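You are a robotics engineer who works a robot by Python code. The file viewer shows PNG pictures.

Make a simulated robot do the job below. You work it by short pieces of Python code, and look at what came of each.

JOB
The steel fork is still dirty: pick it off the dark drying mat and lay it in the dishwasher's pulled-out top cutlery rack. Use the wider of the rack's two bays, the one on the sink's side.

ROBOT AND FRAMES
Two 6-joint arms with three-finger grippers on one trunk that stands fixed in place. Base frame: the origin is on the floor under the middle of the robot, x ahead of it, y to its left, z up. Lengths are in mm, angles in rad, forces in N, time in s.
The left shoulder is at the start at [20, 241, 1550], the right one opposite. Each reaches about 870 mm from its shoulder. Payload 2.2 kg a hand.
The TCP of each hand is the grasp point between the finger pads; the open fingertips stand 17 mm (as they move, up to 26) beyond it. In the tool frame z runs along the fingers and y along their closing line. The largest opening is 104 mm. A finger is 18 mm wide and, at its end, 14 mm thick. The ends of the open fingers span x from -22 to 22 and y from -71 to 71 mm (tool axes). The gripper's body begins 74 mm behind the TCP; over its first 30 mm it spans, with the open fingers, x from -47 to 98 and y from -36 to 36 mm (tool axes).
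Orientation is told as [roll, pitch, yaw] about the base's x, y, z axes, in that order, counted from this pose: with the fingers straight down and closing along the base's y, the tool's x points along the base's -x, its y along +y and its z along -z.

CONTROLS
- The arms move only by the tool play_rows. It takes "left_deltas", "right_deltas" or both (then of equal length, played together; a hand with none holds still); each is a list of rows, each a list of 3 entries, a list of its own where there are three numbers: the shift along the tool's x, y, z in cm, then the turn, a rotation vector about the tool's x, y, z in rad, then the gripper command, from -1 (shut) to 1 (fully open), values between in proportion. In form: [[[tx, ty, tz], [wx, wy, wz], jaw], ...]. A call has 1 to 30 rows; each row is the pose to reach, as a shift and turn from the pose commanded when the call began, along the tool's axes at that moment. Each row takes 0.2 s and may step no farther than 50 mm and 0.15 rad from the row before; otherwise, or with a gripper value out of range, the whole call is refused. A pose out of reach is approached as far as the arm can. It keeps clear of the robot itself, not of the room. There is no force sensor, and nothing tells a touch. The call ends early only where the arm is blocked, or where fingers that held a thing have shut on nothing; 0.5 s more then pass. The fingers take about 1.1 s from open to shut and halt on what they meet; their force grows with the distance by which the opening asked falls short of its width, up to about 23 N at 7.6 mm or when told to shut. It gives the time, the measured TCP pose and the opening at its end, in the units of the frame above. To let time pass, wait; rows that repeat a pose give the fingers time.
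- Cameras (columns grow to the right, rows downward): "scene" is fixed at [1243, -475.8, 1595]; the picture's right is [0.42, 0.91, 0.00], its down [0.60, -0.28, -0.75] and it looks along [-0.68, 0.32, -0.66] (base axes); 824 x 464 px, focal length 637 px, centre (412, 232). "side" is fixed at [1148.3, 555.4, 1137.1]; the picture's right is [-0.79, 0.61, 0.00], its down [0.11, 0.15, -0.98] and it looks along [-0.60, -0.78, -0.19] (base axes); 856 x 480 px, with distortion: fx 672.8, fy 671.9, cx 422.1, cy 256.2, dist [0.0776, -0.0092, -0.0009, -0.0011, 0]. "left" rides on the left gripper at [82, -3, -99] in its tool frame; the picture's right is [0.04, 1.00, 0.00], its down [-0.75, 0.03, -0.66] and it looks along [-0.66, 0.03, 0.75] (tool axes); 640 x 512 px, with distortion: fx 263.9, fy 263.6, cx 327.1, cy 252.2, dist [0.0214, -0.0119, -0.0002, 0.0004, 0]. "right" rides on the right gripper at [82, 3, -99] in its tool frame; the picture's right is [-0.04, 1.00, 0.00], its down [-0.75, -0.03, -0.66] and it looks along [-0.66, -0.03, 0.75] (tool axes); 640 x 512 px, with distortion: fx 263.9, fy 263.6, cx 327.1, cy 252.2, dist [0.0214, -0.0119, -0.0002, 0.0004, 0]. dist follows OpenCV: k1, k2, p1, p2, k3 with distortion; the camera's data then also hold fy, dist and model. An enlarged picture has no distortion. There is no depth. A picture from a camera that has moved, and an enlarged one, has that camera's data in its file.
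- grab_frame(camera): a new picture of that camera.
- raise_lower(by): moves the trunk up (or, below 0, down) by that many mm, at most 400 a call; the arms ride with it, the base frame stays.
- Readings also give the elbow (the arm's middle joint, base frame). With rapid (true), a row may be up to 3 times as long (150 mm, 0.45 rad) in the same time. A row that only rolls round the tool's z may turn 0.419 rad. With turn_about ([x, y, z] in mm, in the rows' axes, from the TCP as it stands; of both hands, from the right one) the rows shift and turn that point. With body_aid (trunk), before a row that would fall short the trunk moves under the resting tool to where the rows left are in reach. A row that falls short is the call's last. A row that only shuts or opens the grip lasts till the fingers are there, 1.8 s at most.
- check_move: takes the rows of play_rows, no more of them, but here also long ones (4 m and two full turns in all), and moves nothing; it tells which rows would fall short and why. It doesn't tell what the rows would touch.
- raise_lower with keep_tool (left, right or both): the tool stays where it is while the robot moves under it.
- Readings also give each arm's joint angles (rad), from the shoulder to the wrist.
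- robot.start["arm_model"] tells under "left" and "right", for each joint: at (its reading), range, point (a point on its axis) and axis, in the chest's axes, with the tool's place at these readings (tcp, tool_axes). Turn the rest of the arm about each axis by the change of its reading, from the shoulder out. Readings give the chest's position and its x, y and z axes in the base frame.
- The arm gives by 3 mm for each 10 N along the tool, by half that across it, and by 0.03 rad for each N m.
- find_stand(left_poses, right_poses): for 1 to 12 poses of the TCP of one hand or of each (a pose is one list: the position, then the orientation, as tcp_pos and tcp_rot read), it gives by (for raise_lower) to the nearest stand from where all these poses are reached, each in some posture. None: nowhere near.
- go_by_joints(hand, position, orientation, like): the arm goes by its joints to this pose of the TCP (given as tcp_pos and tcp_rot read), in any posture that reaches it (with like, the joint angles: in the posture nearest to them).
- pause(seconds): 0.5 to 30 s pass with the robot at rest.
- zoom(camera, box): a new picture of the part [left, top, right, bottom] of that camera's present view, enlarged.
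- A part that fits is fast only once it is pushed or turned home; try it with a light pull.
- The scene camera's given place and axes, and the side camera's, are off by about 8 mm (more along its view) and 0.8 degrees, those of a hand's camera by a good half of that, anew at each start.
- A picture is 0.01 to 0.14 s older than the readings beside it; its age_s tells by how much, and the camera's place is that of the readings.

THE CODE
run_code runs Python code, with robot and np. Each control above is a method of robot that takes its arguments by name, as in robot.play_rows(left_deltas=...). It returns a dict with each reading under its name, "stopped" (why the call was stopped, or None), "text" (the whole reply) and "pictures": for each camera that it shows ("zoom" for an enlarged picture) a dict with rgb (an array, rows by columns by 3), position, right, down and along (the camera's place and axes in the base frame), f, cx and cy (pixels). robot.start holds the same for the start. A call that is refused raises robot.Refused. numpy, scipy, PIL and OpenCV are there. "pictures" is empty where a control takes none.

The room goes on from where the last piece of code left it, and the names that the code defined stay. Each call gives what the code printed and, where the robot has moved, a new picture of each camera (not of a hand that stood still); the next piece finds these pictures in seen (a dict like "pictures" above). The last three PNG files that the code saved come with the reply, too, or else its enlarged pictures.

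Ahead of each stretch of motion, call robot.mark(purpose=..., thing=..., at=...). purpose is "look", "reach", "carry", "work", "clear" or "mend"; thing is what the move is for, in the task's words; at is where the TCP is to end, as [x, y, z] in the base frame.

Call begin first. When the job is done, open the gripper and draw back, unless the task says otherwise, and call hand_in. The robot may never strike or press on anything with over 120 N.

Request:
begin()

```text
The code runs in /workdir/runs/start0.
t: 0.0
left_tcp_pos: [627.5, 25.5, 1204.4]
left_tcp_rot: [0.0, 0.0, -0.001]
left_opening: 104.2
left_joint angles: [1.145, -0.34, 0.0, 0.415, -0.138, -1.583, 0.311]
left_elbow: [326.0, 128.0, 1446.6]
right_tcp_pos: [469.5, -414.1, 1140.0]
right_tcp_rot: [0.0, -0.001, 0.0]
right_opening: 103.8
right_joint angles: [0.375, 0.461, 0.0, 1.524, 0.452, -1.904, -0.023]
right_elbow: [162.2, -392.1, 1276.4]
trunk travel left (down, up): [-742.0, 0.0]
chest position: [-0.1, -1.1, 1550.2]
chest axes: [[1.0, 0.0, 0.0003], [0.0, 1.0, 0.0002], [-0.0003, -0.0002, 1.0]]
at 0 s; pictures: scene, right, left, side
```

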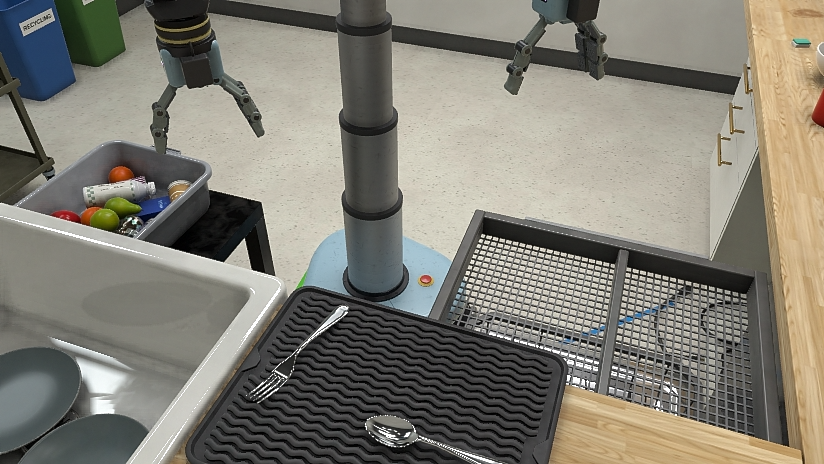

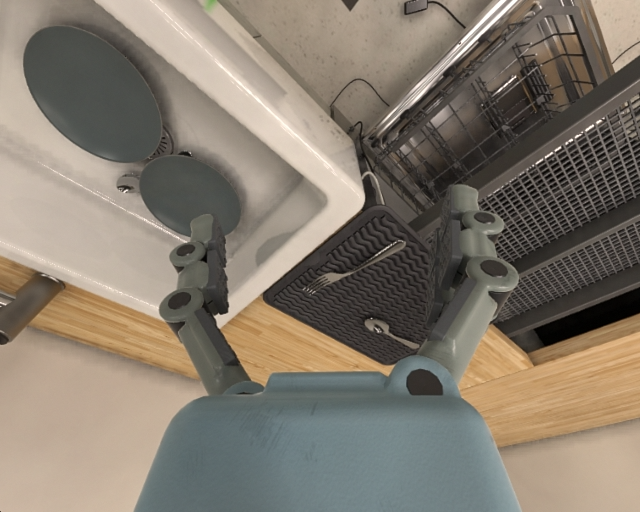

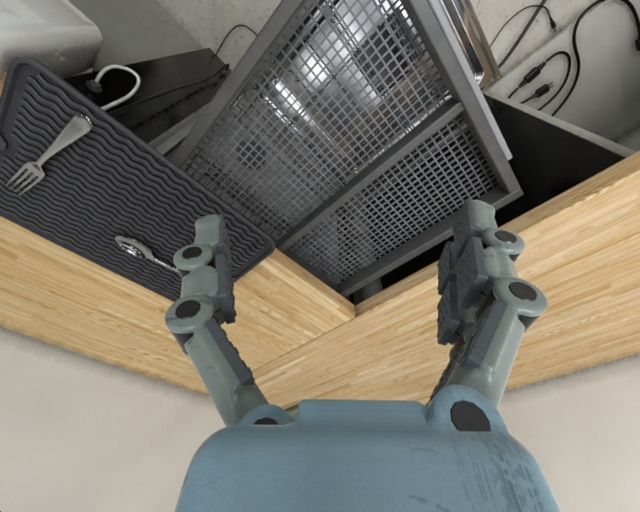

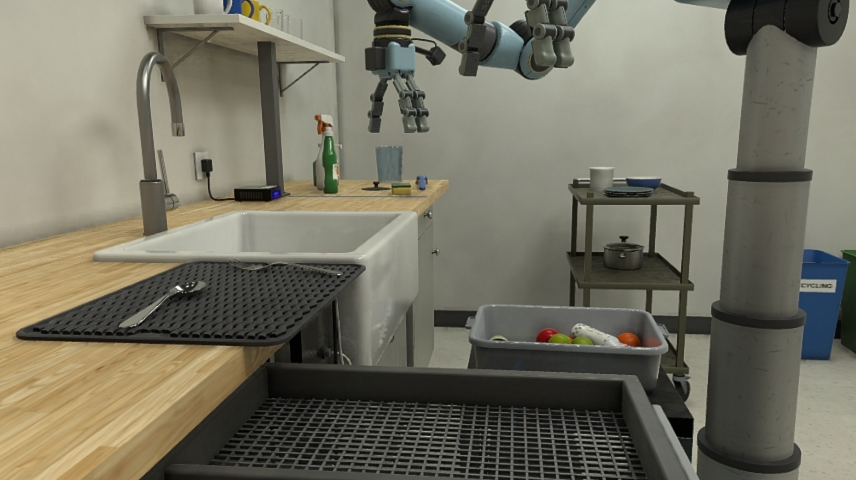

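```python
import json
print(robot.start.keys())
print(robot.start['arm_model'])
for k,p in robot.start['pictures'].items():
    print(k,{a:b for a,b in p.items() if a!='rgb'})
from PIL import Image
Z={}
Z['s']=robot.zoom(camera='scene',box=[220,280,380,420])['pictures']['zoom']
Z['d']=robot.zoom(camera='side',box=[210,230,380,310])['pictures']['zoom']
Z['l']=robot.zoom(camera='left',box=[0,90,130,210])['pictures']['zoom']
Z['r']=robot.zoom(camera='right',box=[290,210,430,320])['pictures']['zoom']
for k,p in Z.items():
    print(k,p['rgb'].shape,{a:b for a,b in p.items() if a!='rgb'})
    Image.fromarray(p['rgb']).save(f'z{k}.png')
```

```text
dict_keys(['stopped', 'text', 't', 'left_tcp_pos', 'left_tcp_rot', 'left_opening', 'left_joint angles', 'left_elbow', 'right_tcp_pos', 'right_tcp_rot', 'right_opening', 'right_joint angles', 'right_elbow', 'trunk travel left (down, up)', 'chest position', 'chest axes', 'pictures', 'arm_model'])
{'left': {'at': [1.14511, -0.34016, 0.0, 0.41521, -0.13788, -1.58266, 0.31067], 'range': [[-1.15192, 2.96706], [-0.40143, 2.56563], [0.0, 0.0], [0.03491, 2.51327], [-2.86234, 2.86234], [-2.00713, 2.00713], [-3.00197, 3.00197]], 'point': [[19.3, 170.5, 0.2], [19.3, 241.4, 0.2], [107.7, 207.1, -39.8], [326.6, 126.9, -105.5], [422.2, 91.9, -134.5], [627.3, 26.1, -132.0], [627.3, 26.1, -187.0]], 'axis': [[0.0, -1.0, 0.0002], [0.4125, 0.0001, 0.911], [0.0, 0.0, 0.0], [-0.3039, -0.9427, 0.1378], [-0.9522, 0.3053, -0.0116], [-0.3053, -0.9522, 0.0003], [0.0004, 0.0002, 1.0]], 'slides': [False, False, False, False, False, False, False], 'tcp': [627.2, 26.1, -344.1], 'tool_axes': [[-1.0, -0.0003, 0.0004], [-0.0003, 1.0, -0.0002], [-0.0004, -0.0002, -1.0]]}, 'right': {'at': [0.37612, 0.46024, 0.0, 1.52332, 0.45256, -1.90503, -0.02234], 'range': [[-1.15192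, 2.96706], [-0.40143, 2.56563], [0.0, 0.0], [0.03491, 2.51327], [-2.86234, 2.86234], [-2.00713, 2.00713], [-3.00197, 3.00197]], 'point': [[19.3, -170.0, 0.3], [19.3, -240.9, 0.3], [53.2, -286.7, -85.5], [160.6, -393.4, -274.4], [265.1, -409.1, -267.0], [468.5, -413.6, -196.4], [468.5, -413.6, -251.4]], 'axis': [[0.0, -1.0, 0.0002], [-0.9299, -0.0001, -0.3677], [0.0, 0.0, 0.0], [-0.1634, -0.8958, 0.4133], [0.9445, -0.021, 0.3278], [-0.0223, -0.9998, 0.0001], [-0.0002, -0.0001, -1.0]], 'slides': [False, False, False, False, False, False, False], 'tcp': [468.5, -413.6, -408.6], 'tool_axes': [[-1.0, 0.0, 0.0002], [0.0, 1.0, -0.0001], [-0.0002, -0.0001, -1.0]]}}
scene {'position': array([1243. , -475.8, 1595. ]), 'right': array([0.424 , 0.9057, 0.    ]), 'down': array([ 0.6002, -0.281 , -0.7489]), 'along': array([-0.6783,  0.3175, -0.6627]), 'f': 637.4, 'cx': 412.0, 'cy': 232.0, 'age_s': 0.039}
right {'position': array([ 388.1, -410.6, 1240.2]), 'right': array([ 0.0395,  0.9992, -0.    ]), 'down': array([ 0.7553, -0.0299,  0.6548]), 'along': array([ 0.6542, -0.0258, -0.7558]), 'f': 263.9, 'cx': 327.1, 'cy': 252.2, 'fy': 263.6, 'dist': array([ 0.0214, -0.0119, -0.0002,  0.0004,  0.    ]), 'model': 'radial', 'age_s': 0.043}
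left {'position': array([ 545.8,   21.6, 1303.3]), 'right': array([-4.040e-02,  9.992e-01,  3.000e-04]), 'down': array([0.7527, 0.0302, 0.6576]), 'along': array([ 0.6571,  0.0268, -0.7533]), 'f': 263.9, 'cx': 327.1, 'cy': 252.2, 'fy': 263.6, 'dist': array([ 0.0214, -0.0119, -0.0002,  0.0004,  0.    ]), 'model': 'radial', 'age_s': 0.042}
side {'position': array([1148.3,  555.4, 1137.1]), 'right': array([-0.7949,  0.6068,  0.    ]), 'down': array([ 0.1147,  0.1502, -0.982 ]), 'along': array([-0.5959, -0.7805, -0.189 ]), 'f': 672.8, 'cx': 422.1, 'cy': 256.2, 'fy': 671.9, 'dist': array([ 0.0776, -0.0092, -0.0009, -0.0011,  0.    ]), 'model': 'radial', 'age_s': 0.042}
s (464, 824, 3) {'position': array([1243. , -475.8, 1595. ]), 'right': array([0.424 , 0.9057, 0.    ]), 'down': array([ 0.6002, -0.281 , -0.7489]), 'along': array([-0.6783,  0.3175, -0.6627]), 'f': 2112.6, 'cx': 783.2, 'cy': -159.1, 'age_s': 0.039}
d (479, 856, 3) {'position': array([1148.3,  555.4, 1137.1]), 'right': array([-0.7949,  0.6068,  0.    ]), 'down': array([ 0.1147,  0.1502, -0.982 ]), 'along': array([-0.5959, -0.7805, -0.189 ]), 'f': 3422.9, 'cx': 1069.7, 'cy': 169.3, 'age_s': 0.042}
l (512, 640, 3) {'position': array([ 545.8,   21.6, 1303.3]), 'right': array([-4.040e-02,  9.992e-01,  3.000e-04]), 'down': array([0.7527, 0.0302, 0.6576]), 'along': array([ 0.6571,  0.0268, -0.7533]), 'f': 1115.8, 'cx': 1424.1, 'cy': 688.9, 'age_s': 0.042}
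r (512, 640, 3) {'position': array([ 388.1, -410.6, 1240.2]), 'right': array([ 0.0395,  0.9992, -0.    ]), 'down': array([ 0.7553, -0.0299,  0.6548]), 'along': array([ 0.6542, -0.0258, -0.7558]), 'f': 1209.7, 'cx': 169.7, 'cy': 197.3, 'age_s': 0.043}
at 0 s; pictures: zd.png, zl.png, zr.png
```

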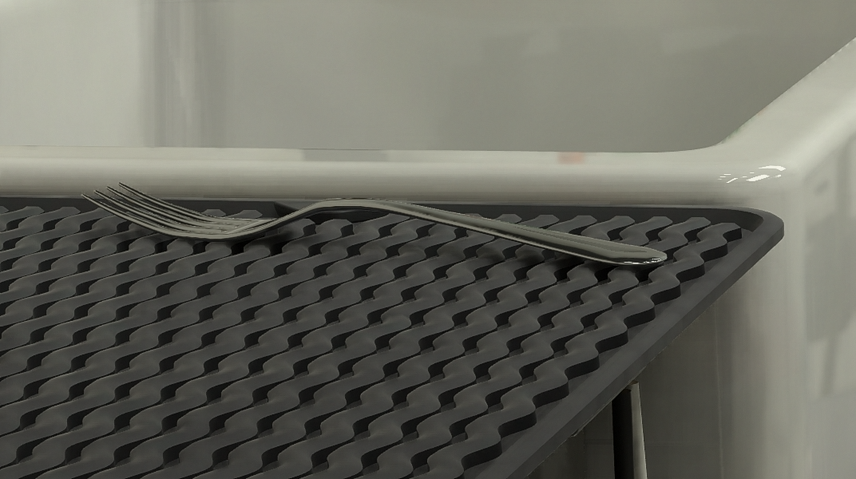

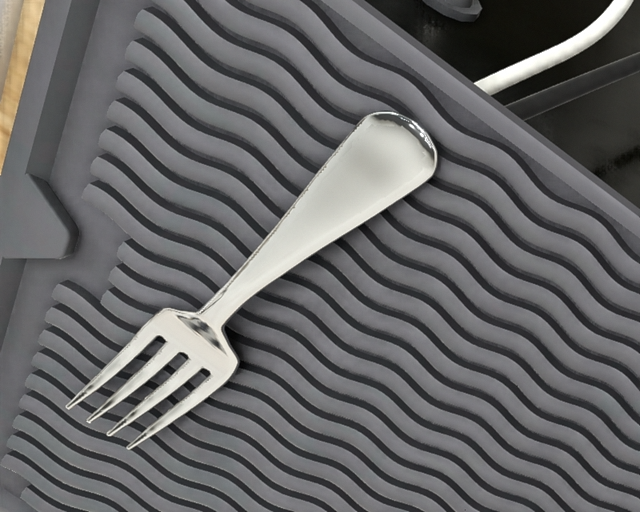

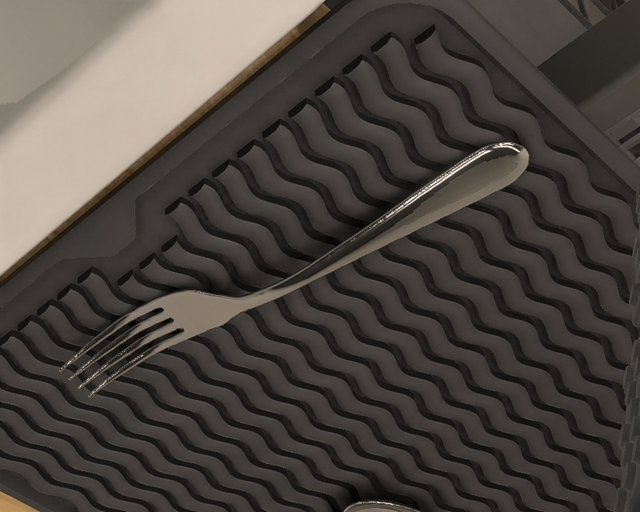

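View /workdir/runs/start0/zs.png

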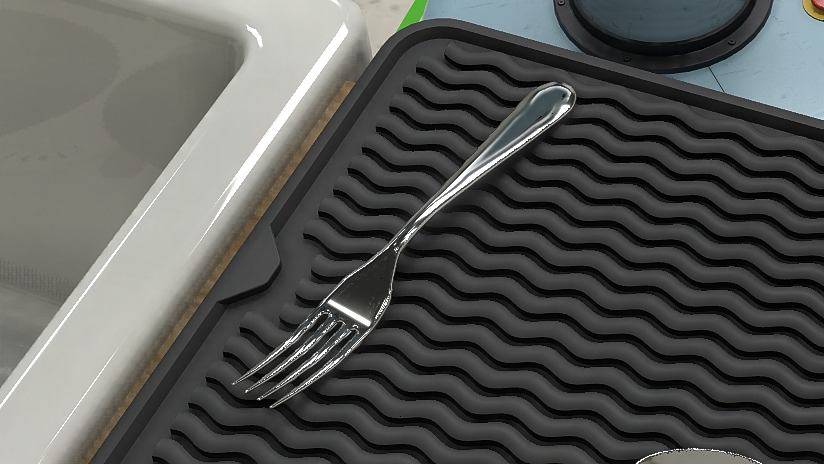

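```python
import cv2
def ray(p,uv):
    fy=p.get('fy',p['f'])
    if 'dist' in p and p['dist'] is not None:
        K=np.array([[p['f'],0,p['cx']],[0,fy,p['cy']],[0,0,1.]])
        x,y=cv2.undistortPoints(np.array([[uv]],float),K,np.array(p['dist'],float))[0,0]
    else:
        x,y=(uv[0]-p['cx'])/p['f'],(uv[1]-p['cy'])/fy
    d=np.array(p['right'])*x+np.array(p['down'])*y+np.array(p['along'])
    return np.array(p['position'],float),d/np.linalg.norm(d)
def tri(obs):
    A=np.zeros((3,3));b=np.zeros(3);R=[ray(p,uv) for p,uv in obs]
    for o,d in R:
        M=np.eye(3)-np.outer(d,d);A+=M;b+=M@o
    X=np.linalg.solve(A,b)
    return X.round(1),[np.round((np.eye(3)-np.outer(d,d))@(o-X),1) for o,d in R]
def onz(p,uv,z):
    o,d=ray(p,uv);return (o+d*(z-o[2])/d[2]).round(1)
def proj(p,X):
    v=np.array(X,float)-p['position'];c=np.array([v@p['right'],v@p['down'],v@p['along']])
    fy=p.get('fy',p['f'])
    K=np.array([[p['f'],0,p['cx']],[0,fy,p['cy']],[0,0,1.]])
    D=np.array(p['dist'],float) if 'dist' in p else np.zeros(5)
    return cv2.projectPoints(c[None],np.zeros(3),np.zeros(3),K,D)[0][0,0]
F={'end':dict(s=(566,86),d=(666,257),l=(416,120),r=(527,152)),
't1':dict(s=(232,385),d=(120,183),l=(67,407),r=(60,371)),
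't4':dict(s=(271,407),d=(82,195),l=(128,448),r=(89,396)),
'neck':dict(s=(398,245),d=(325,204),l=(212,316),r=(262,298))}
for n,o in F.items():
    print(n,tri([(Z[k],uv) for k,uv in o.items()]))
    print('  hands',tri([(Z[k],o[k]) for k in 'lr']))
S0=robot.start['pictures']
Z['s2']=robot.zoom(camera='scene',box=[410,190,824,464])['pictures']['zoom']
Z['l2']=robot.zoom(camera='left',box=[160,0,540,310])['pictures']['zoom']
Z['d2']=robot.zoom(camera='side',box=[130,300,730,480])['pictures']['zoom']
for k in ['s2','l2','d2']: Image.fromarray(Z[k]['rgb']).save(f'z{k}.png')
```

```text
end (array([ 651.7, -298. ,  918.3]), [array([ 0.8, -4.2, -1.8]), array([-4.7,  1.8,  3.8]), array([ 4. ,  3.2, -1.5]), array([-0.2, -0.8, -0.5])])
  hands (array([ 656.2, -297.3,  913.1]), [array([ 0.5, -0.2,  0.3]), array([-0.5,  0.2, -0.3])])
t1 (array([ 749.2, -466.5,  928.7]), [array([-0.2, -2.4,  0.1]), array([-4.3,  1.5,  0.8]), array([6.3, 2.1, 0.8]), array([-1.8, -1.2, -1.8])])
  hands (array([ 756.5, -469.8,  922.6]), [array([ 1.7, -0.9,  2.1]), array([-1.7,  0.9, -2.1])])
t4 (array([ 765.2, -456.2,  928.7]), [array([-0.6, -2.1,  0.4]), array([-3.9,  1.4,  0.6]), array([6.5, 2.2, 1.1]), array([-1.9, -1.5, -2.1])])
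  hands (array([ 773. , -459.6,  922.3]), [array([ 1.8, -0.9,  2.3]), array([-1.8,  0.9, -2.3])])
neck (array([ 713.2, -390.5,  928.6]), [array([-0.2, -3.7, -0.3]), array([-2.5,  0.7,  2.1]), array([5.3, 1.6, 0.7]), array([-2.5,  1.4, -2.5])])
  hands (array([ 716.9, -390.1,  924.8]), [array([ 2.5, -1.2,  2.5]), array([-2.5,  1.2, -2.5])])
at 0 s; pictures: zs2.png, zl2.png, zd2.png
```

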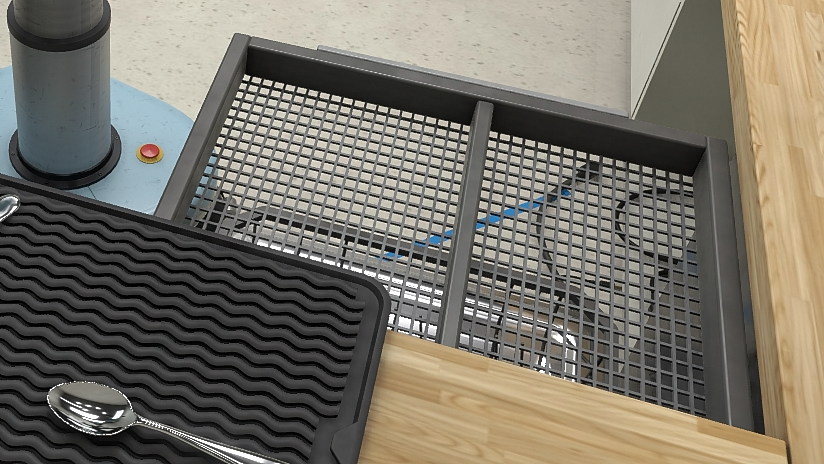

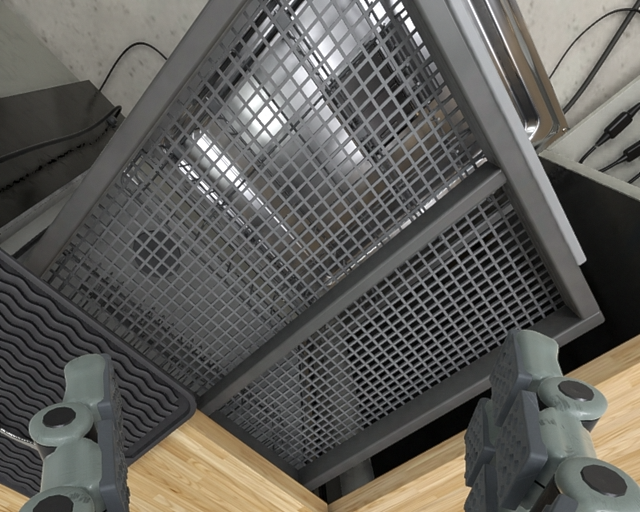

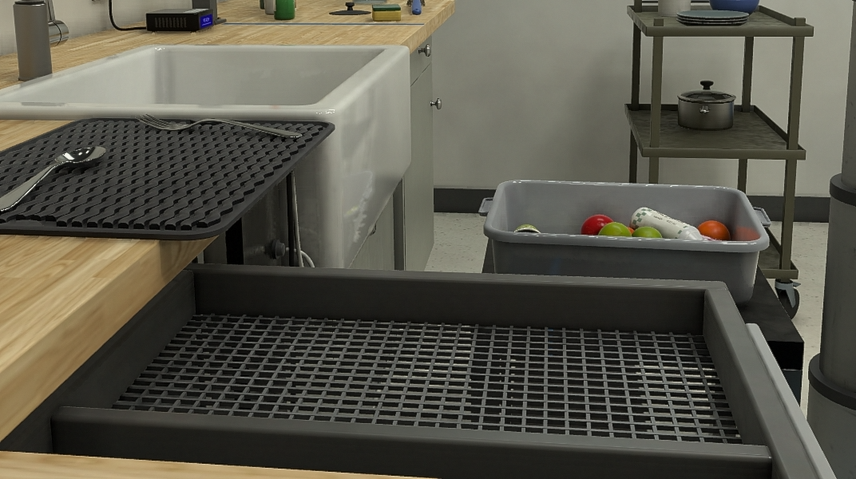

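```python
print('front sink corner',tri([(Z['s2'],(235,33)),(Z['d2'],(724,282))]))
print('front far corner',tri([(Z['s2'],(727,139)),(Z['l2'],(604,320))]))
print('div front',tri([(Z['s2'],(486,101)),(Z['l2'],(500,174)),(Z['d2'],(768,452))]))
print('div back',tri([(Z['l2'],(205,403)),(Z['d2'],(58,412))]))
print('floor front sink',tri([(Z['s2'],(244,75)),(Z['d2'],(703,335))]))
print('counter corner',tri([(Z['s2'],(785,440)),(Z['l2'],(328,505))]))
for yaw in [-1.0,-1.0+np.pi]:
  for h in ['left','right']:
    for p in [[690,-356,925],[600,-60,850]]:
        try:
            r=robot.find_stand(**{h+'_poses':[p+[0,0,yaw]]})
            print(h,yaw,p,r['text'])
        except Exception as e: print(h,yaw,e)
```

```text
front sink corner (array([416.2,  50.8, 806.7]), [array([ 5.3, -3. , -7.5]), array([-5.3,  3. ,  7.5])])
front far corner (array([794.5, 424.6, 811.2]), [array([-1.6, -6. , -5.9]), array([1.6, 6. , 5.9])])
div front (array([638.6, 241.6, 807.8]), [array([ 0. , -7.2, -6.5]), array([4.4, 3.9, 2.6]), array([-4.5,  3.3,  3.9])])
div back (array([966.1, -79. , 805.1]), [array([-3.7,  2.9, -3.7]), array([ 3.7, -2.9,  3.7])])
floor front sink (array([442.9,  50.7, 762.5]), [array([ 5.5, -2.7, -6.9]), array([-5.5,  2.7,  6.9])])
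counter corner (array([1079.2,  113.5,  894.1]), [array([0.4, 0.9, 0.7]), array([-0.4, -0.9, -0.7])])
left -1.0 [690, -356, 925] by: None
left -1.0 [600, -60, 850] by: None
right -1.0 [690, -356, 925] by: None
right -1.0 [600, -60, 850] by: None
left 2.141592653589793 [690, -356, 925] by: None
left 2.141592653589793 [600, -60, 850] by: None
right 2.141592653589793 [690, -356, 925] by: None
right 2.141592653589793 [600, -60, 850] by: None
at 0 s; pictures: scene, side
```

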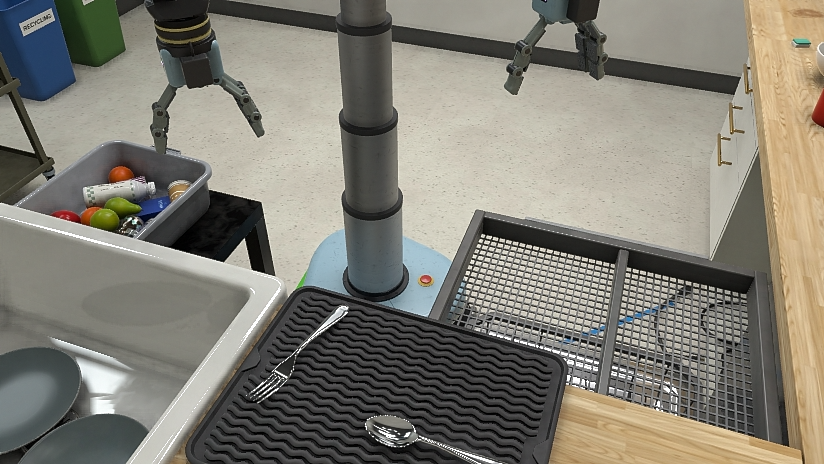

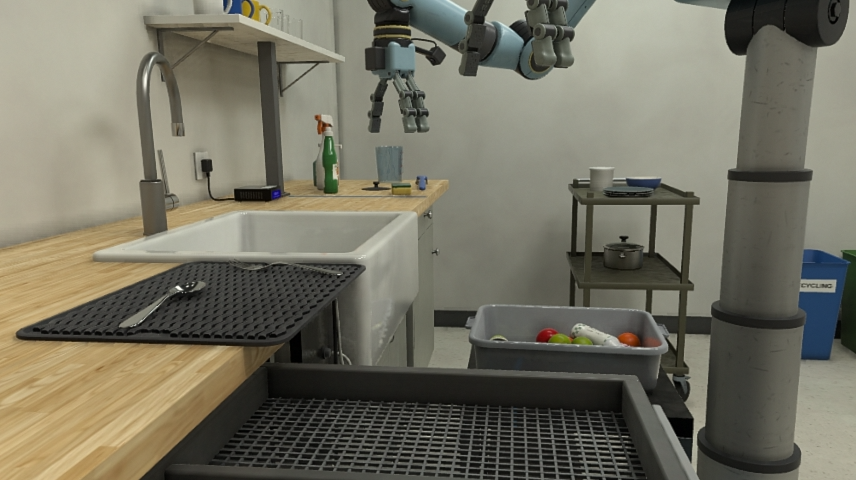

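```python
from scipy.spatial.transform import Rotation as Rot
from scipy.optimize import least_squares
AM=robot.start['arm_model']
R0=np.diag([-1.,1,-1])
def rpy2R(r): return Rot.from_euler('xyz',r).as_matrix()@R0
def R2rpy(R): return Rot.from_matrix(R@R0.T).as_euler('xyz')
def fk(h,q,chz=1550.):
    m=AM[h];R=np.eye(3);t=np.zeros(3);pts=[]
    for i in range(7):
        a=np.array(m['axis'][i]);p=np.array(m['point'][i])
        pts.append(R@p+t+[0,-1,chz])
        if np.linalg.norm(a)<.5: continue
        Ri=Rot.from_rotvec(a/np.linalg.norm(a)*(q[i]-m['at'][i])).as_matrix()
        t=t+R@(p-Ri@p);R=R@Ri
    return R@np.array(m['tcp'])+t+[0,-1,chz],R@np.array(m['tool_axes']).T,np.array(pts)
def ik(h,P,R,chz,q0=None):
    m=AM[h];idx=[0,1,3,4,5,6];rg=np.array(m['range'])[idx]
    q0=np.array(m['at'] if q0 is None else q0)
    def f(x):
        q=np.zeros(7);q[idx]=x;p,r,_=fk(h,q,chz)
        return np.r_[p-P,300*Rot.from_matrix(r@R.T).as_rotvec()]
    s=least_squares(f,np.clip(q0[idx],rg[:,0]+1e-3,rg[:,1]-1e-3),bounds=(rg[:,0],rg[:,1]))
    q=np.zeros(7);q[idx]=s.x
    return q.round(3),round(float(np.linalg.norm(s.fun)),1)
def ori(yaw,t,t2=0):
    # yaw: heading of the fork; t: fingers lean toward the heading; t2: fingers lean toward the heading's left
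    return Rot.from_euler('xyz',[np.radians(t2),-np.radians(t),np.radians(yaw)]).as_matrix()@R0
print(ori(-57,10,5)[:,2])
G=np.array([695,-364,942.])
for t,t2 in [(7,0),(10,0),(12,0),(15,0),(20,0),(8,5),(10,5),(12,5),(10,8),(8,8)]:
    R=ori(-57,t,t2)
    Gp=np.array([697,-368,922.])-20*R[:,2]
    print(t,t2,ik('right',Gp,R,1150),robot.find_stand(right_poses=[list(Gp)+list(R2rpy(R))])['text'])
def Pw(w,d,z): return np.r_[np.array([416,51])+w*np.array([.711,.703])+d*np.array([.703,-.711]),z]
for w,d in [(90,200),(110,180),(130,180),(100,160)]:
  for yaw in [-45,-20,0]:
    R=ori(yaw,10,5);P=Pw(w,d,773)-20*R[:,2]
    print(w,d,yaw,P.round(),ik('right',P,R,1150),robot.find_stand(right_poses=[list(P)+list(R2rpy(R))])['text'])
Z['g1']=robot.zoom(camera='side',box=[340,50,480,140])['pictures']['zoom']
Z['g2']=robot.zoom(camera='scene',box=[120,60,300,165])['pictures']['zoom']
Z['g3']=robot.zoom(camera='right',box=[150,150,530,400])['pictures']['zoom']
for k in ['g1','g2','g3']: Image.fromarray(Z[k]['rgb']).save(f'z{k}.png')
```

```text
[ 0.16731064 -0.09761102 -0.98106026]
7 0 (array([ 1.484,  0.154,  0.   ,  0.184, -0.078, -1.577,  0.837]), 6.0) by: None
10 0 (array([ 1.44 ,  0.141,  0.   ,  0.271, -0.113, -1.597,  0.847]), 0.0) by: None
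12 0 (array([ 1.351,  0.134,  0.   ,  0.449, -0.131, -1.666,  0.845]), 0.0) by: None
15 0 (array([ 1.28 ,  0.122,  0.   ,  0.588, -0.168, -1.7  ,  0.845]), 0.0) by: -400.0
20 0 (array([ 1.197,  0.1  ,  0.   ,  0.741, -0.239, -1.717,  0.844]), 0.0) by: -400.0
8 5 (array([ 1.31 ,  0.175,  0.   ,  0.537,  0.002, -1.693,  0.823]), 0.0) by: -400.0
10 5 (array([ 1.268,  0.168,  0.   ,  0.62 , -0.021, -1.711,  0.826]), 0.0) by: -400.0
12 5 (array([ 1.233,  0.16 ,  0.   ,  0.689, -0.046, -1.721,  0.828]), 0.0) by: -400.0
10 8 (array([ 1.212,  0.185,  0.   ,  0.729,  0.032, -1.726,  0.825]), 0.0) by: -400.0
8 8 (array([ 1.245,  0.192,  0.   ,  0.664,  0.056, -1.718,  0.822]), 0.0) by: -400.0
90 200 -45 [617. -27. 793.] (array([ 0.862, -0.401,  0.   ,  0.87 , -0.359, -1.607,  1.026]), 5.9) by: None
90 200 -20 [617. -28. 793.] (array([ 0.813, -0.39 ,  0.   ,  0.965, -0.293, -1.616,  0.563]), 0.0) by: None
90 200 0 [617. -30. 793.] (array([ 0.817, -0.362,  0.   ,  0.972, -0.203, -1.626,  0.207]), 0.0) by: None
110 180 -45 [617.   2. 793.] (array([ 0.968, -0.401,  0.   ,  0.668, -0.304, -1.534,  1.087]), 21.9) by: None
110 180 -20 [617.  -0. 793.] (array([ 0.883, -0.401,  0.   ,  0.827, -0.264, -1.563,  0.611]), 12.1) by: None
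110 180 0 [617.  -1. 793.] (array([ 0.852, -0.401,  0.   ,  0.888, -0.223, -1.585,  0.251]), 0.8) by: None
130 180 -45 [631.  16. 793.] (array([ 1.301, -0.401,  0.   ,  0.035, -0.215, -1.229,  1.217]), 17.1) by: None
130 180 -20 [631.  14. 793.] (array([ 0.997, -0.401,  0.   ,  0.616, -0.236, -1.468,  0.665]), 11.4) by: None
130 180 0 [632.  13. 793.] (array([ 0.949, -0.401,  0.   ,  0.71 , -0.199, -1.503,  0.296]), 0.6) by: None
100 160 -45 [596.   9. 793.] (array([ 0.909, -0.401,  0.   ,  0.772, -0.292, -1.59 ,  1.058]), 38.5) by: None
100 160 -20 [596.   7. 793.] (array([ 0.833, -0.401,  0.   ,  0.913, -0.249, -1.611,  0.587]), 28.2) by: None
100 160 0 [596.   6. 793.] (array([ 0.805, -0.401,  0.   ,  0.967, -0.208, -1.63 ,  0.23 ]), 16.8) by: None
at 0 s; pictures: scene, side, zg1.png, zg2.png, zg3.png
```

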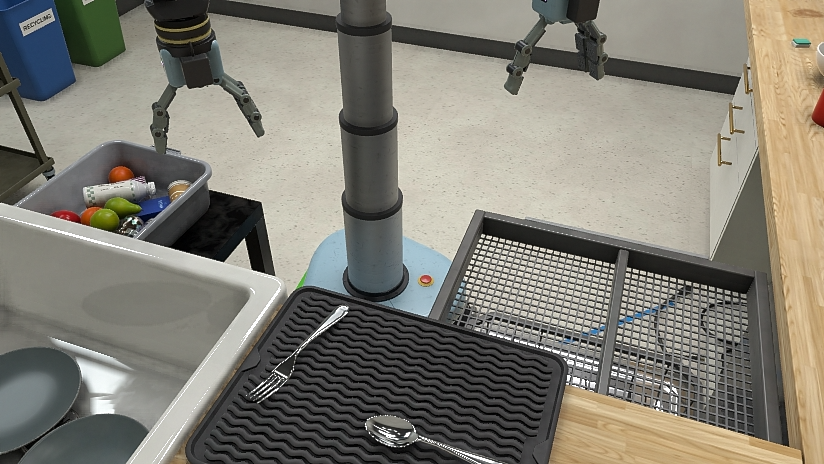

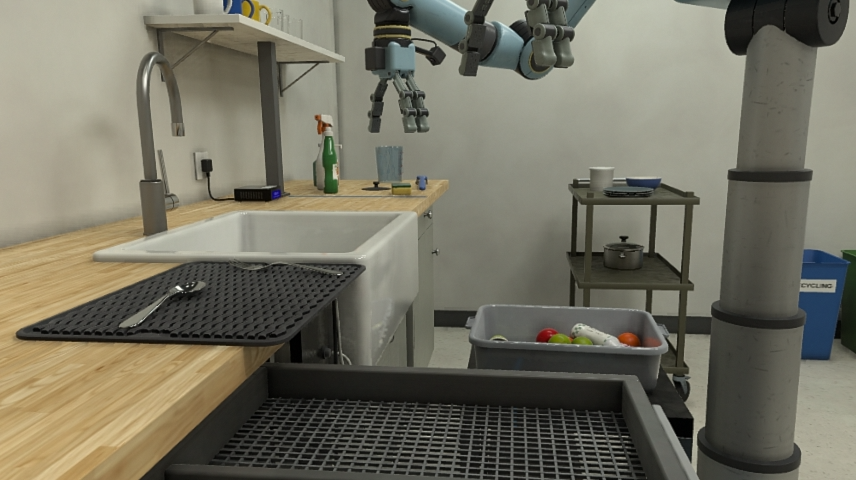

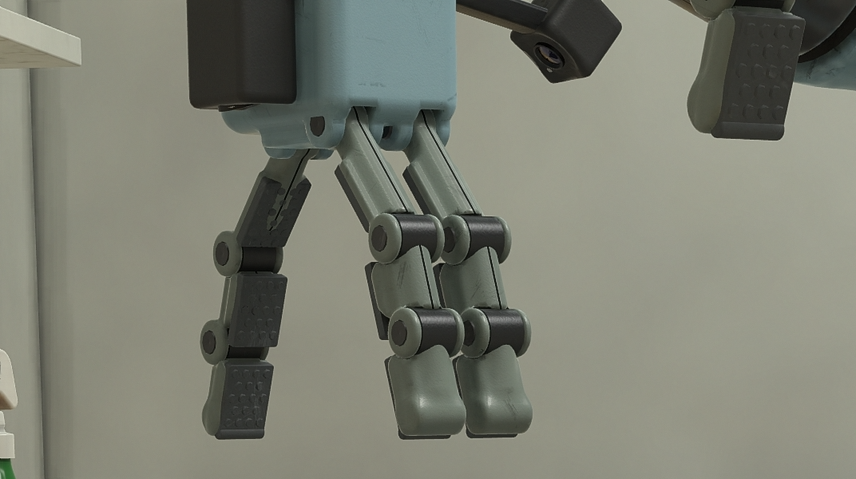

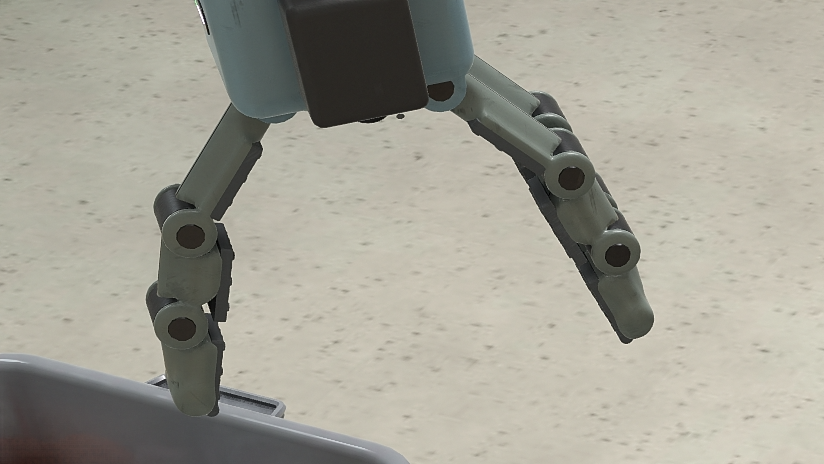

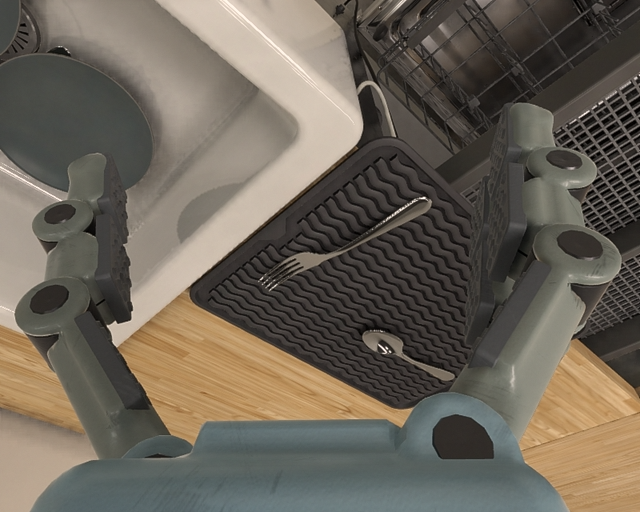

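```python
Rg=ori(-57,8,5);Gp=np.array([697,-368,922.])-20*Rg[:,2]
gp=list(Gp)+list(R2rpy(Rg))
for w,d in [(90,200),(90,230),(110,200),(110,230),(130,220)]:
  for yaw,t,t2 in [(-45,8,12),(-45,8,18),(-30,8,12),(-30,8,18),(-10,8,12)]:
    R=ori(yaw,t,t2);P=Pw(w,d,773)-20*R[:,2]
    q,e=ik('right',P,R,1150)
    print(w,d,yaw,t,t2,P.round(),q[[1,3,5]],e,robot.find_stand(right_poses=[gp,list(P)+list(R2rpy(R))])['text'])
```

```text
90 200 -45 8 12 [616. -29. 792.] [-0.395  1.057 -1.592] 0.0 by: None
90 200 -45 8 18 [614. -30. 792.] [-0.386  1.181 -1.549] 0.0 by: None
90 200 -30 8 12 [616. -30. 792.] [-0.366  1.058 -1.605] 0.0 by: None
90 200 -30 8 18 [615. -32. 792.] [-0.342  1.157 -1.576] 0.0 by: None
90 200 -10 8 12 [617. -32. 792.] [-0.326  1.012 -1.627] 0.0 by: None
90 230 -45 8 12 [637. -50. 792.] [-0.336  0.963 -1.557] 0.0 by: None
90 230 -45 8 18 [635. -52. 792.] [-0.323  1.096 -1.521] 0.0 by: None
90 230 -30 8 12 [637. -51. 792.] [-0.308  0.958 -1.567] 0.0 by: None
90 230 -30 8 18 [636. -53. 792.] [-0.282  1.063 -1.543] 0.0 by: None
90 230 -10 8 12 [638. -53. 792.] [-0.27   0.899 -1.582] 0.0 by: -400.0
110 200 -45 8 12 [630. -15. 792.] [-0.397  0.921 -1.533] 0.0 by: None
110 200 -45 8 18 [629. -16. 792.] [-0.39   1.065 -1.498] 0.0 by: None
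110 200 -30 8 12 [630. -16. 792.] [-0.37   0.923 -1.544] 0.0 by: None
110 200 -30 8 18 [629. -18. 792.] [-0.349  1.04  -1.521] 0.0 by: None
110 200 -10 8 12 [631. -17. 792.] [-0.332  0.871 -1.559] 0.0 by: None
110 230 -45 8 12 [651. -36. 792.] [-0.341  0.81  -1.488] 0.0 by: None
110 230 -45 8 18 [650. -38. 792.] [-0.331  0.97  -1.464] 0.0 by: None
110 230 -30 8 12 [651. -37. 792.] [-0.315  0.807 -1.495] 0.0 by: None
110 230 -30 8 18 [651. -39. 792.] [-0.292  0.935 -1.481] 0.0 by: None
110 230 -10 8 12 [652. -39. 792.] [-0.279  0.735 -1.501] 0.0 by: -400.0
130 220 -45 8 12 [658. -15. 792.] [-0.361  0.661 -1.419] 0.0 by: None
130 220 -45 8 18 [657. -17. 792.] [-0.355  0.86  -1.411] 0.0 by: None
130 220 -30 8 12 [659. -16. 792.] [-0.336  0.662 -1.424] 0.0 by: None
130 220 -30 8 18 [658. -18. 792.] [-0.317  0.825 -1.424] 0.0 by: None
130 220 -10 8 12 [660. -18. 792.] [-0.302  0.574 -1.417] 0.0 by: None
at 0 s; pictures: scene, side
```

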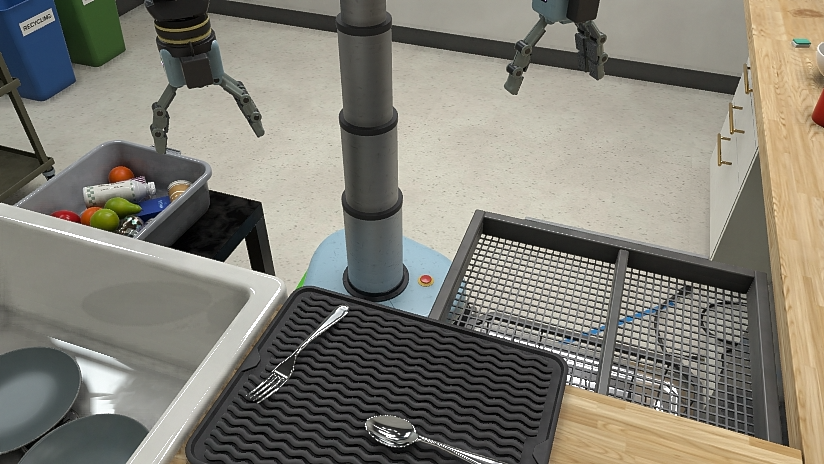

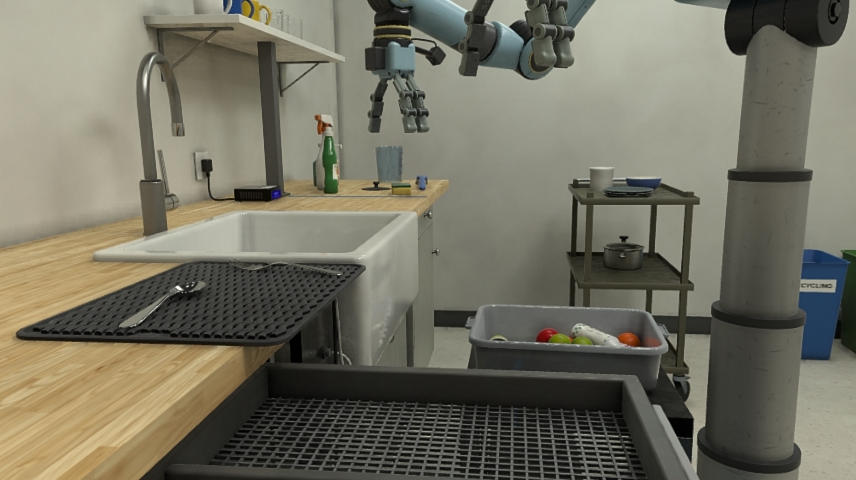

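```python
from scipy.spatial.transform import Slerp
def jaw(mm): return float(np.clip(2*mm/104-1,-1,1))
def rows_from(P0,Rc,poses):
    return [[list(map(float,Rc.T@(np.array(P)-P0)/10)),list(map(float,Rot.from_matrix(Rc.T@R).as_rotvec())),float(j)] for P,R,j in poses]
def ease(n):
    u=np.arange(1,n+1)/n;return u*u*(3-2*u)
def line(P0,Ra,j0,P1,Rb,j1,n):
    sl=Slerp([0,1],Rot.from_matrix([Ra,Rb]))
    return [(P0+(np.array(P1)-P0)*s,sl(s).as_matrix(),j0+(j1-j0)*s) for s in ease(n)]
st=robot.start
PR=np.array(st['right_tcp_pos']);RR=rpy2R(st['right_tcp_rot'])
PL=np.array(st['left_tcp_pos']);RL=rpy2R(st['left_tcp_rot'])
W1=np.array([648,-352,1035.]);RW1=ori(-57,16,17)
for cz in [1550,1450,1350,1250,1150]: print(cz,ik('right',W1,RW1,cz))
L1=np.array([560,340,1245.]);RL1=ori(0,12,0)
print(ik('left',L1,RL1,1550))
rr=rows_from(PR,RR,line(PR,RR,1,W1,RW1,jaw(36),14))
ll=rows_from(PL,RL,line(PL,RL,1,L1,RL1,1,14))
print(robot.check_move(left_deltas=ll,right_deltas=rr)['text'])
for w,d,yaw in [(100,250,-35),(100,260,-45),(105,255,-35),(110,260,-35)]:
    R=ori(yaw,8,12);P=Pw(w,d,773)-20*R[:,2]
    print(w,d,yaw,P.round(),ik('right',P,R,1150),robot.find_stand(right_poses=[gp,list(P)+list(R2rpy(R))])['text'])
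def wd(P): v=np.array(P[:2])-[416,51];return np.round([v@[.711,.703],v@[.703,-.711]])
for uv in [(305,287),(430,318),(560,355)]: P=onz(S0['scene'],uv,910);print(P,wd(P))
for uv in [(28,58),(150,148),(274,243)]: P=onz(S0['left'],uv,910);print(P,wd(P))
```

```text
1550 (array([ 0.698,  0.161,  0.   ,  0.704,  0.109, -1.006,  0.834]), 0.0)
1450 (array([ 0.66 ,  0.188,  0.   ,  1.085,  0.123, -1.348,  0.864]), 0.0)
1350 (array([ 0.736,  0.209,  0.   ,  1.27 ,  0.136, -1.609,  0.876]), 0.0)
1250 (array([ 0.881,  0.22 ,  0.   ,  1.341,  0.137, -1.824,  0.873]), 0.0)
1150 (array([ 1.077,  0.215,  0.   ,  1.312,  0.116, -1.99 ,  0.853]), 0.0)
(array([ 0.623,  0.263,  0.   ,  1.543,  0.26 , -1.958, -0.008]), 0.0)
left hand would fall short: row 2, 3, 4, 5 (row 2: the arm would meet the robot's body; short by 13.0 mm and 0.0 rad; another posture of the arm reaches the last pose; with body_aid the robot looks for a place from which the rows are in reach)
100 250 -35 [658. -58. 792.] (array([ 0.916, -0.285,  0.   ,  0.807, -0.129, -1.493,  0.797]), 0.0) by: None
100 260 -45 [665. -65. 792.] (array([ 0.941, -0.285,  0.   ,  0.76 , -0.168, -1.468,  0.978]), 0.0) by: None
105 255 -35 [665. -58. 792.] (array([ 0.954, -0.278,  0.   ,  0.738, -0.118, -1.461,  0.803]), 0.0) by: -400.0
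110 260 -35 [672. -58. 792.] (array([ 0.996, -0.271,  0.   ,  0.659, -0.105, -1.424,  0.81 ]), 0.0) by: -400.0
[ 585.9 -342.8  910. ] [-156.  399.]
[ 718.  -202.1  910. ] [ 37. 392.]
[849.2 -73.9 910. ] [220. 393.]
[ 592.8 -337.3  910. ] [-147.  400.]
[ 697.1 -231.4  910. ] [  1. 398.]
[869.5 -67.2 910. ] [239. 403.]
at 0 s; pictures: scene, side
```

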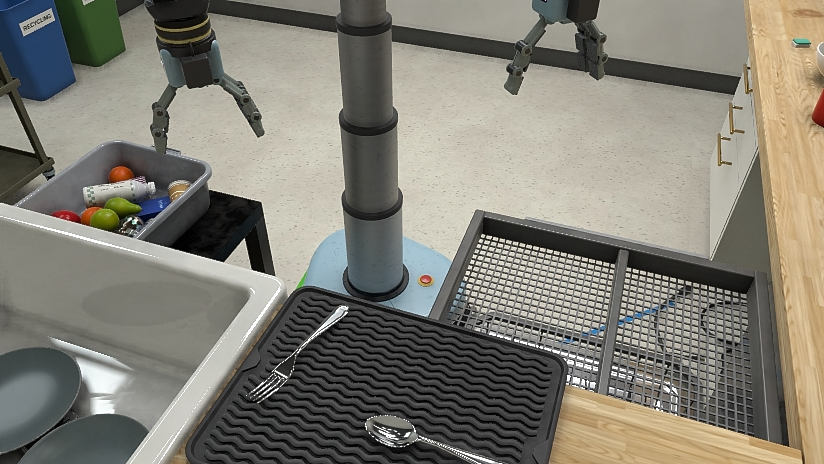

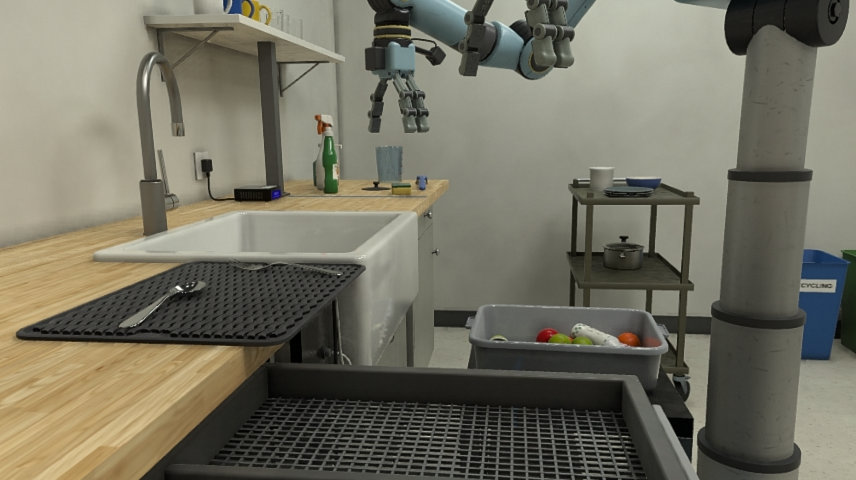

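```python
W1=np.array([672,-354,1030.]);RW1=ori(-57,17,18)
for cz in [1550,1350,1150]: print(cz,ik('right',W1,RW1,cz))
def bez(Ps,Ra,Rb,j0,j1,n):
    Ps=[np.array(p,float) for p in Ps];sl=Slerp([0,1],Rot.from_matrix([Ra,Rb]));out=[]
    for s in ease(n):
        Q=Ps
        while len(Q)>1: Q=[a+(b-a)*s for a,b in zip(Q[:-1],Q[1:])]
        out.append((Q[0],sl(s).as_matrix(),j0+(j1-j0)*s))
    return out
L1=np.array([585,350,1255.]);RL1=ori(0,12,0)
print(ik('left',L1,RL1,1550),wd(L1))
rr=rows_from(PR,RR,line(PR,RR,1,W1,RW1,jaw(36),14))
lp=bez([PL,[660,190,1230],L1],RL,RL1,1,1,14)
ll=rows_from(PL,RL,lp)
print([ik('left',p,r,1550)[0][[1,3,5]] for p,r,j in lp[::2]])
print(robot.check_move(left_deltas=ll,right_deltas=rr)['text'])
```

```text
1550 (array([ 0.881,  0.151,  0.   ,  0.339,  0.099, -0.799,  0.798]), 0.0)
1350 (array([ 0.792,  0.197,  0.   ,  1.144,  0.119, -1.515,  0.856]), 0.0)
1150 (array([ 1.112,  0.204,  0.   ,  1.204,  0.098, -1.893,  0.835]), 0.0)
(array([ 0.707,  0.264,  0.   ,  1.422,  0.246, -1.925, -0.041]), 0.0) [330. -94.]
[array([-0.333,  0.442, -1.591]), array([-0.289,  0.625, -1.669]), array([-0.208,  0.834, -1.751]), array([-0.097,  1.035, -1.822]), array([ 0.033,  1.209, -1.879]), array([ 0.162,  1.34 , -1.913]), array([ 0.25 ,  1.412, -1.924])]
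every row is in reach
at 0 s; pictures: scene, side
```

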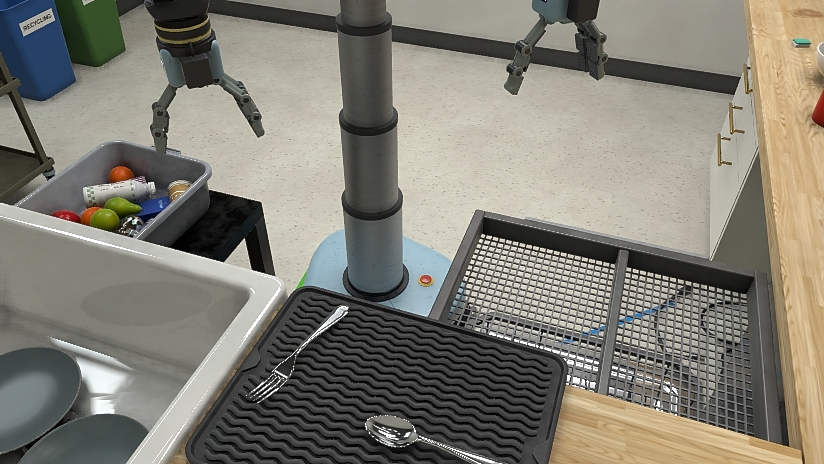

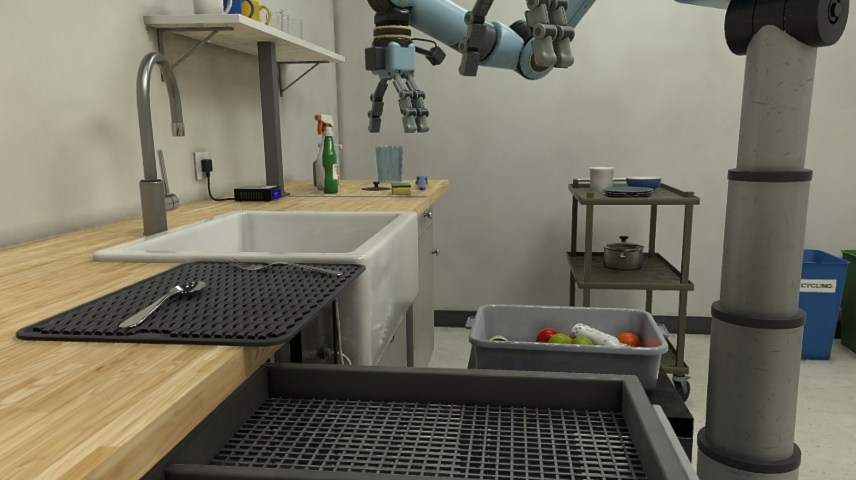

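```python
W1=np.array([666,-353,1033.])
rr=rows_from(PR,RR,line(PR,RR,1,W1,RW1,jaw(34),14))
robot.mark(purpose='reach',thing='steel fork',at=list(map(float,W1)))
r=robot.play_rows(left_deltas=ll,right_deltas=rr);print(r['text'])
```

```text
t: 3.3
left_tcp_pos: [584.6, 350.0, 1257.1]
left_tcp_rot: [-0.002, -0.212, -0.003]
left_opening: 104.2
left_joint angles: [0.705, 0.267, 0.0, 1.429, 0.253, -1.927, -0.04]
left_elbow: [259.0, 333.6, 1318.7]
right_tcp_pos: [665.0, -352.8, 1032.9]
right_tcp_rot: [0.309, -0.295, -0.995]
right_opening: 34.6
right_joint angles: [0.78, 0.157, 0.0, 0.546, 0.103, -0.909, 0.817]
right_elbow: [282.0, -295.3, 1329.0]
left joints allow a turn about the tool's z of: [2.967, -2.967]
right joints allow a turn about the tool's z of: [2.094, -3.84]
trunk travel left (down, up): [-742.0, 0.0]
chest position: [-0.3, -0.7, 1550.2]
chest axes: [[1.0, 0.0, 0.0004], [0.0, 1.0, -0.0001], [-0.0004, 0.0001, 1.0]]
at 3 s; pictures: scene, right, left, side
```

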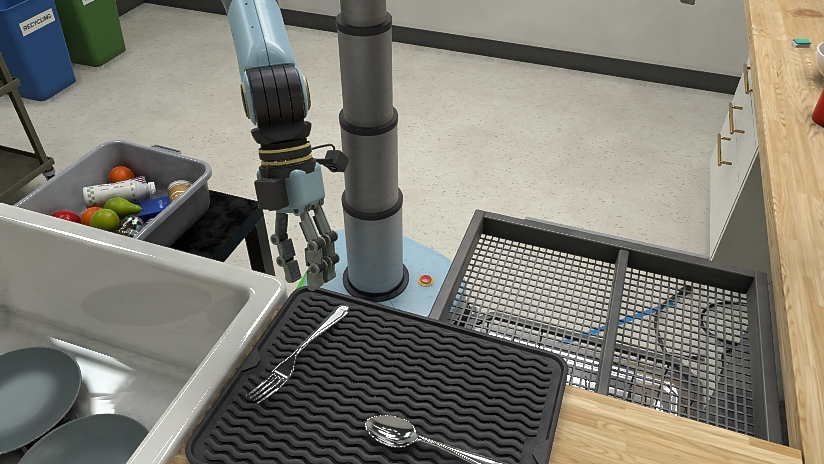

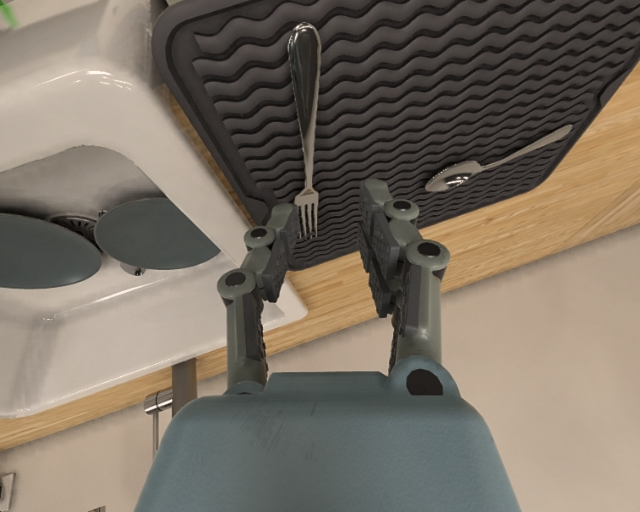

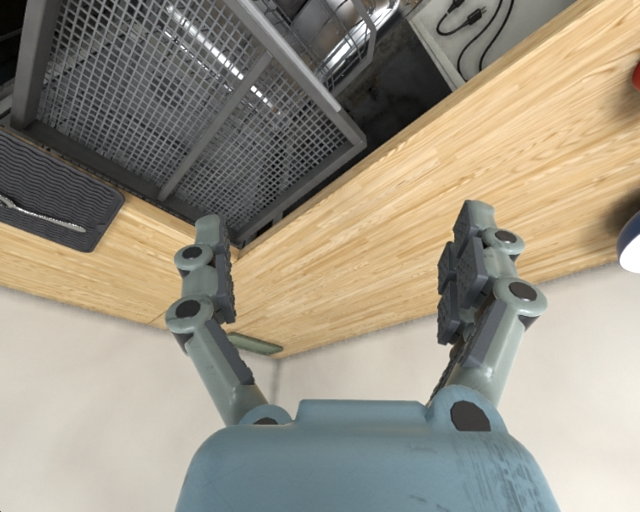

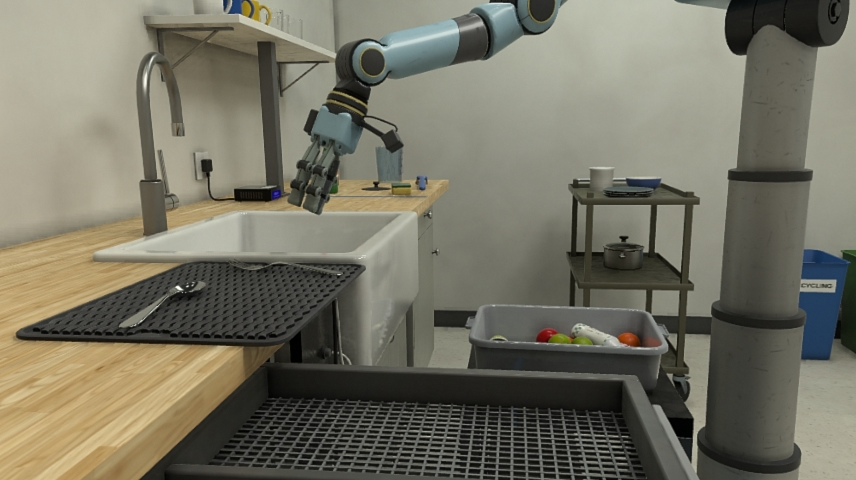

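```python
S1=dict(seen)
r1=r
print([wd(onz(S1['left'],uv,897)) for uv in [(240,255),(420,125),(590,8)]])
robot.mark(purpose='reach',thing='steel fork',at=list(map(float,W1)))
r=robot.raise_lower(by=-400,keep_tool='right');print(r['text'])
r2=r
Z['r3']=robot.zoom(camera='right',box=[170,10,460,250])['pictures']['zoom']
Z['d3']=robot.zoom(camera='side',box=[200,170,390,290])['pictures']['zoom']
Z['s3']=robot.zoom(camera='scene',box=[220,230,380,410])['pictures']['zoom']
for k in ['r3','d3','s3']: Image.fromarray(Z[k]['rgb']).save(f'z{k}.png')
```

```text
[array([532., 428.]), array([ 527., -121.]), array([ 531., -345.])]
t: 9.7
left_tcp_pos: [585.9, 349.6, 856.1]
left_tcp_rot: [0.0, -0.211, -0.003]
left_opening: 104.2
left_joint angles: [0.735, 0.288, 0.0, 1.541, 0.286, -1.977, -0.01]
left_elbow: [269.4, 339.0, 904.4]
right_tcp_pos: [665.6, -354.0, 1035.1]
right_tcp_rot: [0.311, -0.295, -0.995]
right_opening: 34.6
right_joint angles: [1.138, 0.229, 0.0, 1.37, 0.131, -2.0, 0.855]
right_elbow: [349.6, -319.9, 1012.8]
trunk travel left (down, up): [-342.0, 400.0]
chest position: [24.5, -0.2, 1151.0]
chest axes: [[0.9961, 0.0, -0.0884], [0.0, 1.0, 0.0], [0.0884, 0.0, 0.9961]]
at 10 s; pictures: scene, left, side, zr3.png, zd3.png, zs3.png
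```

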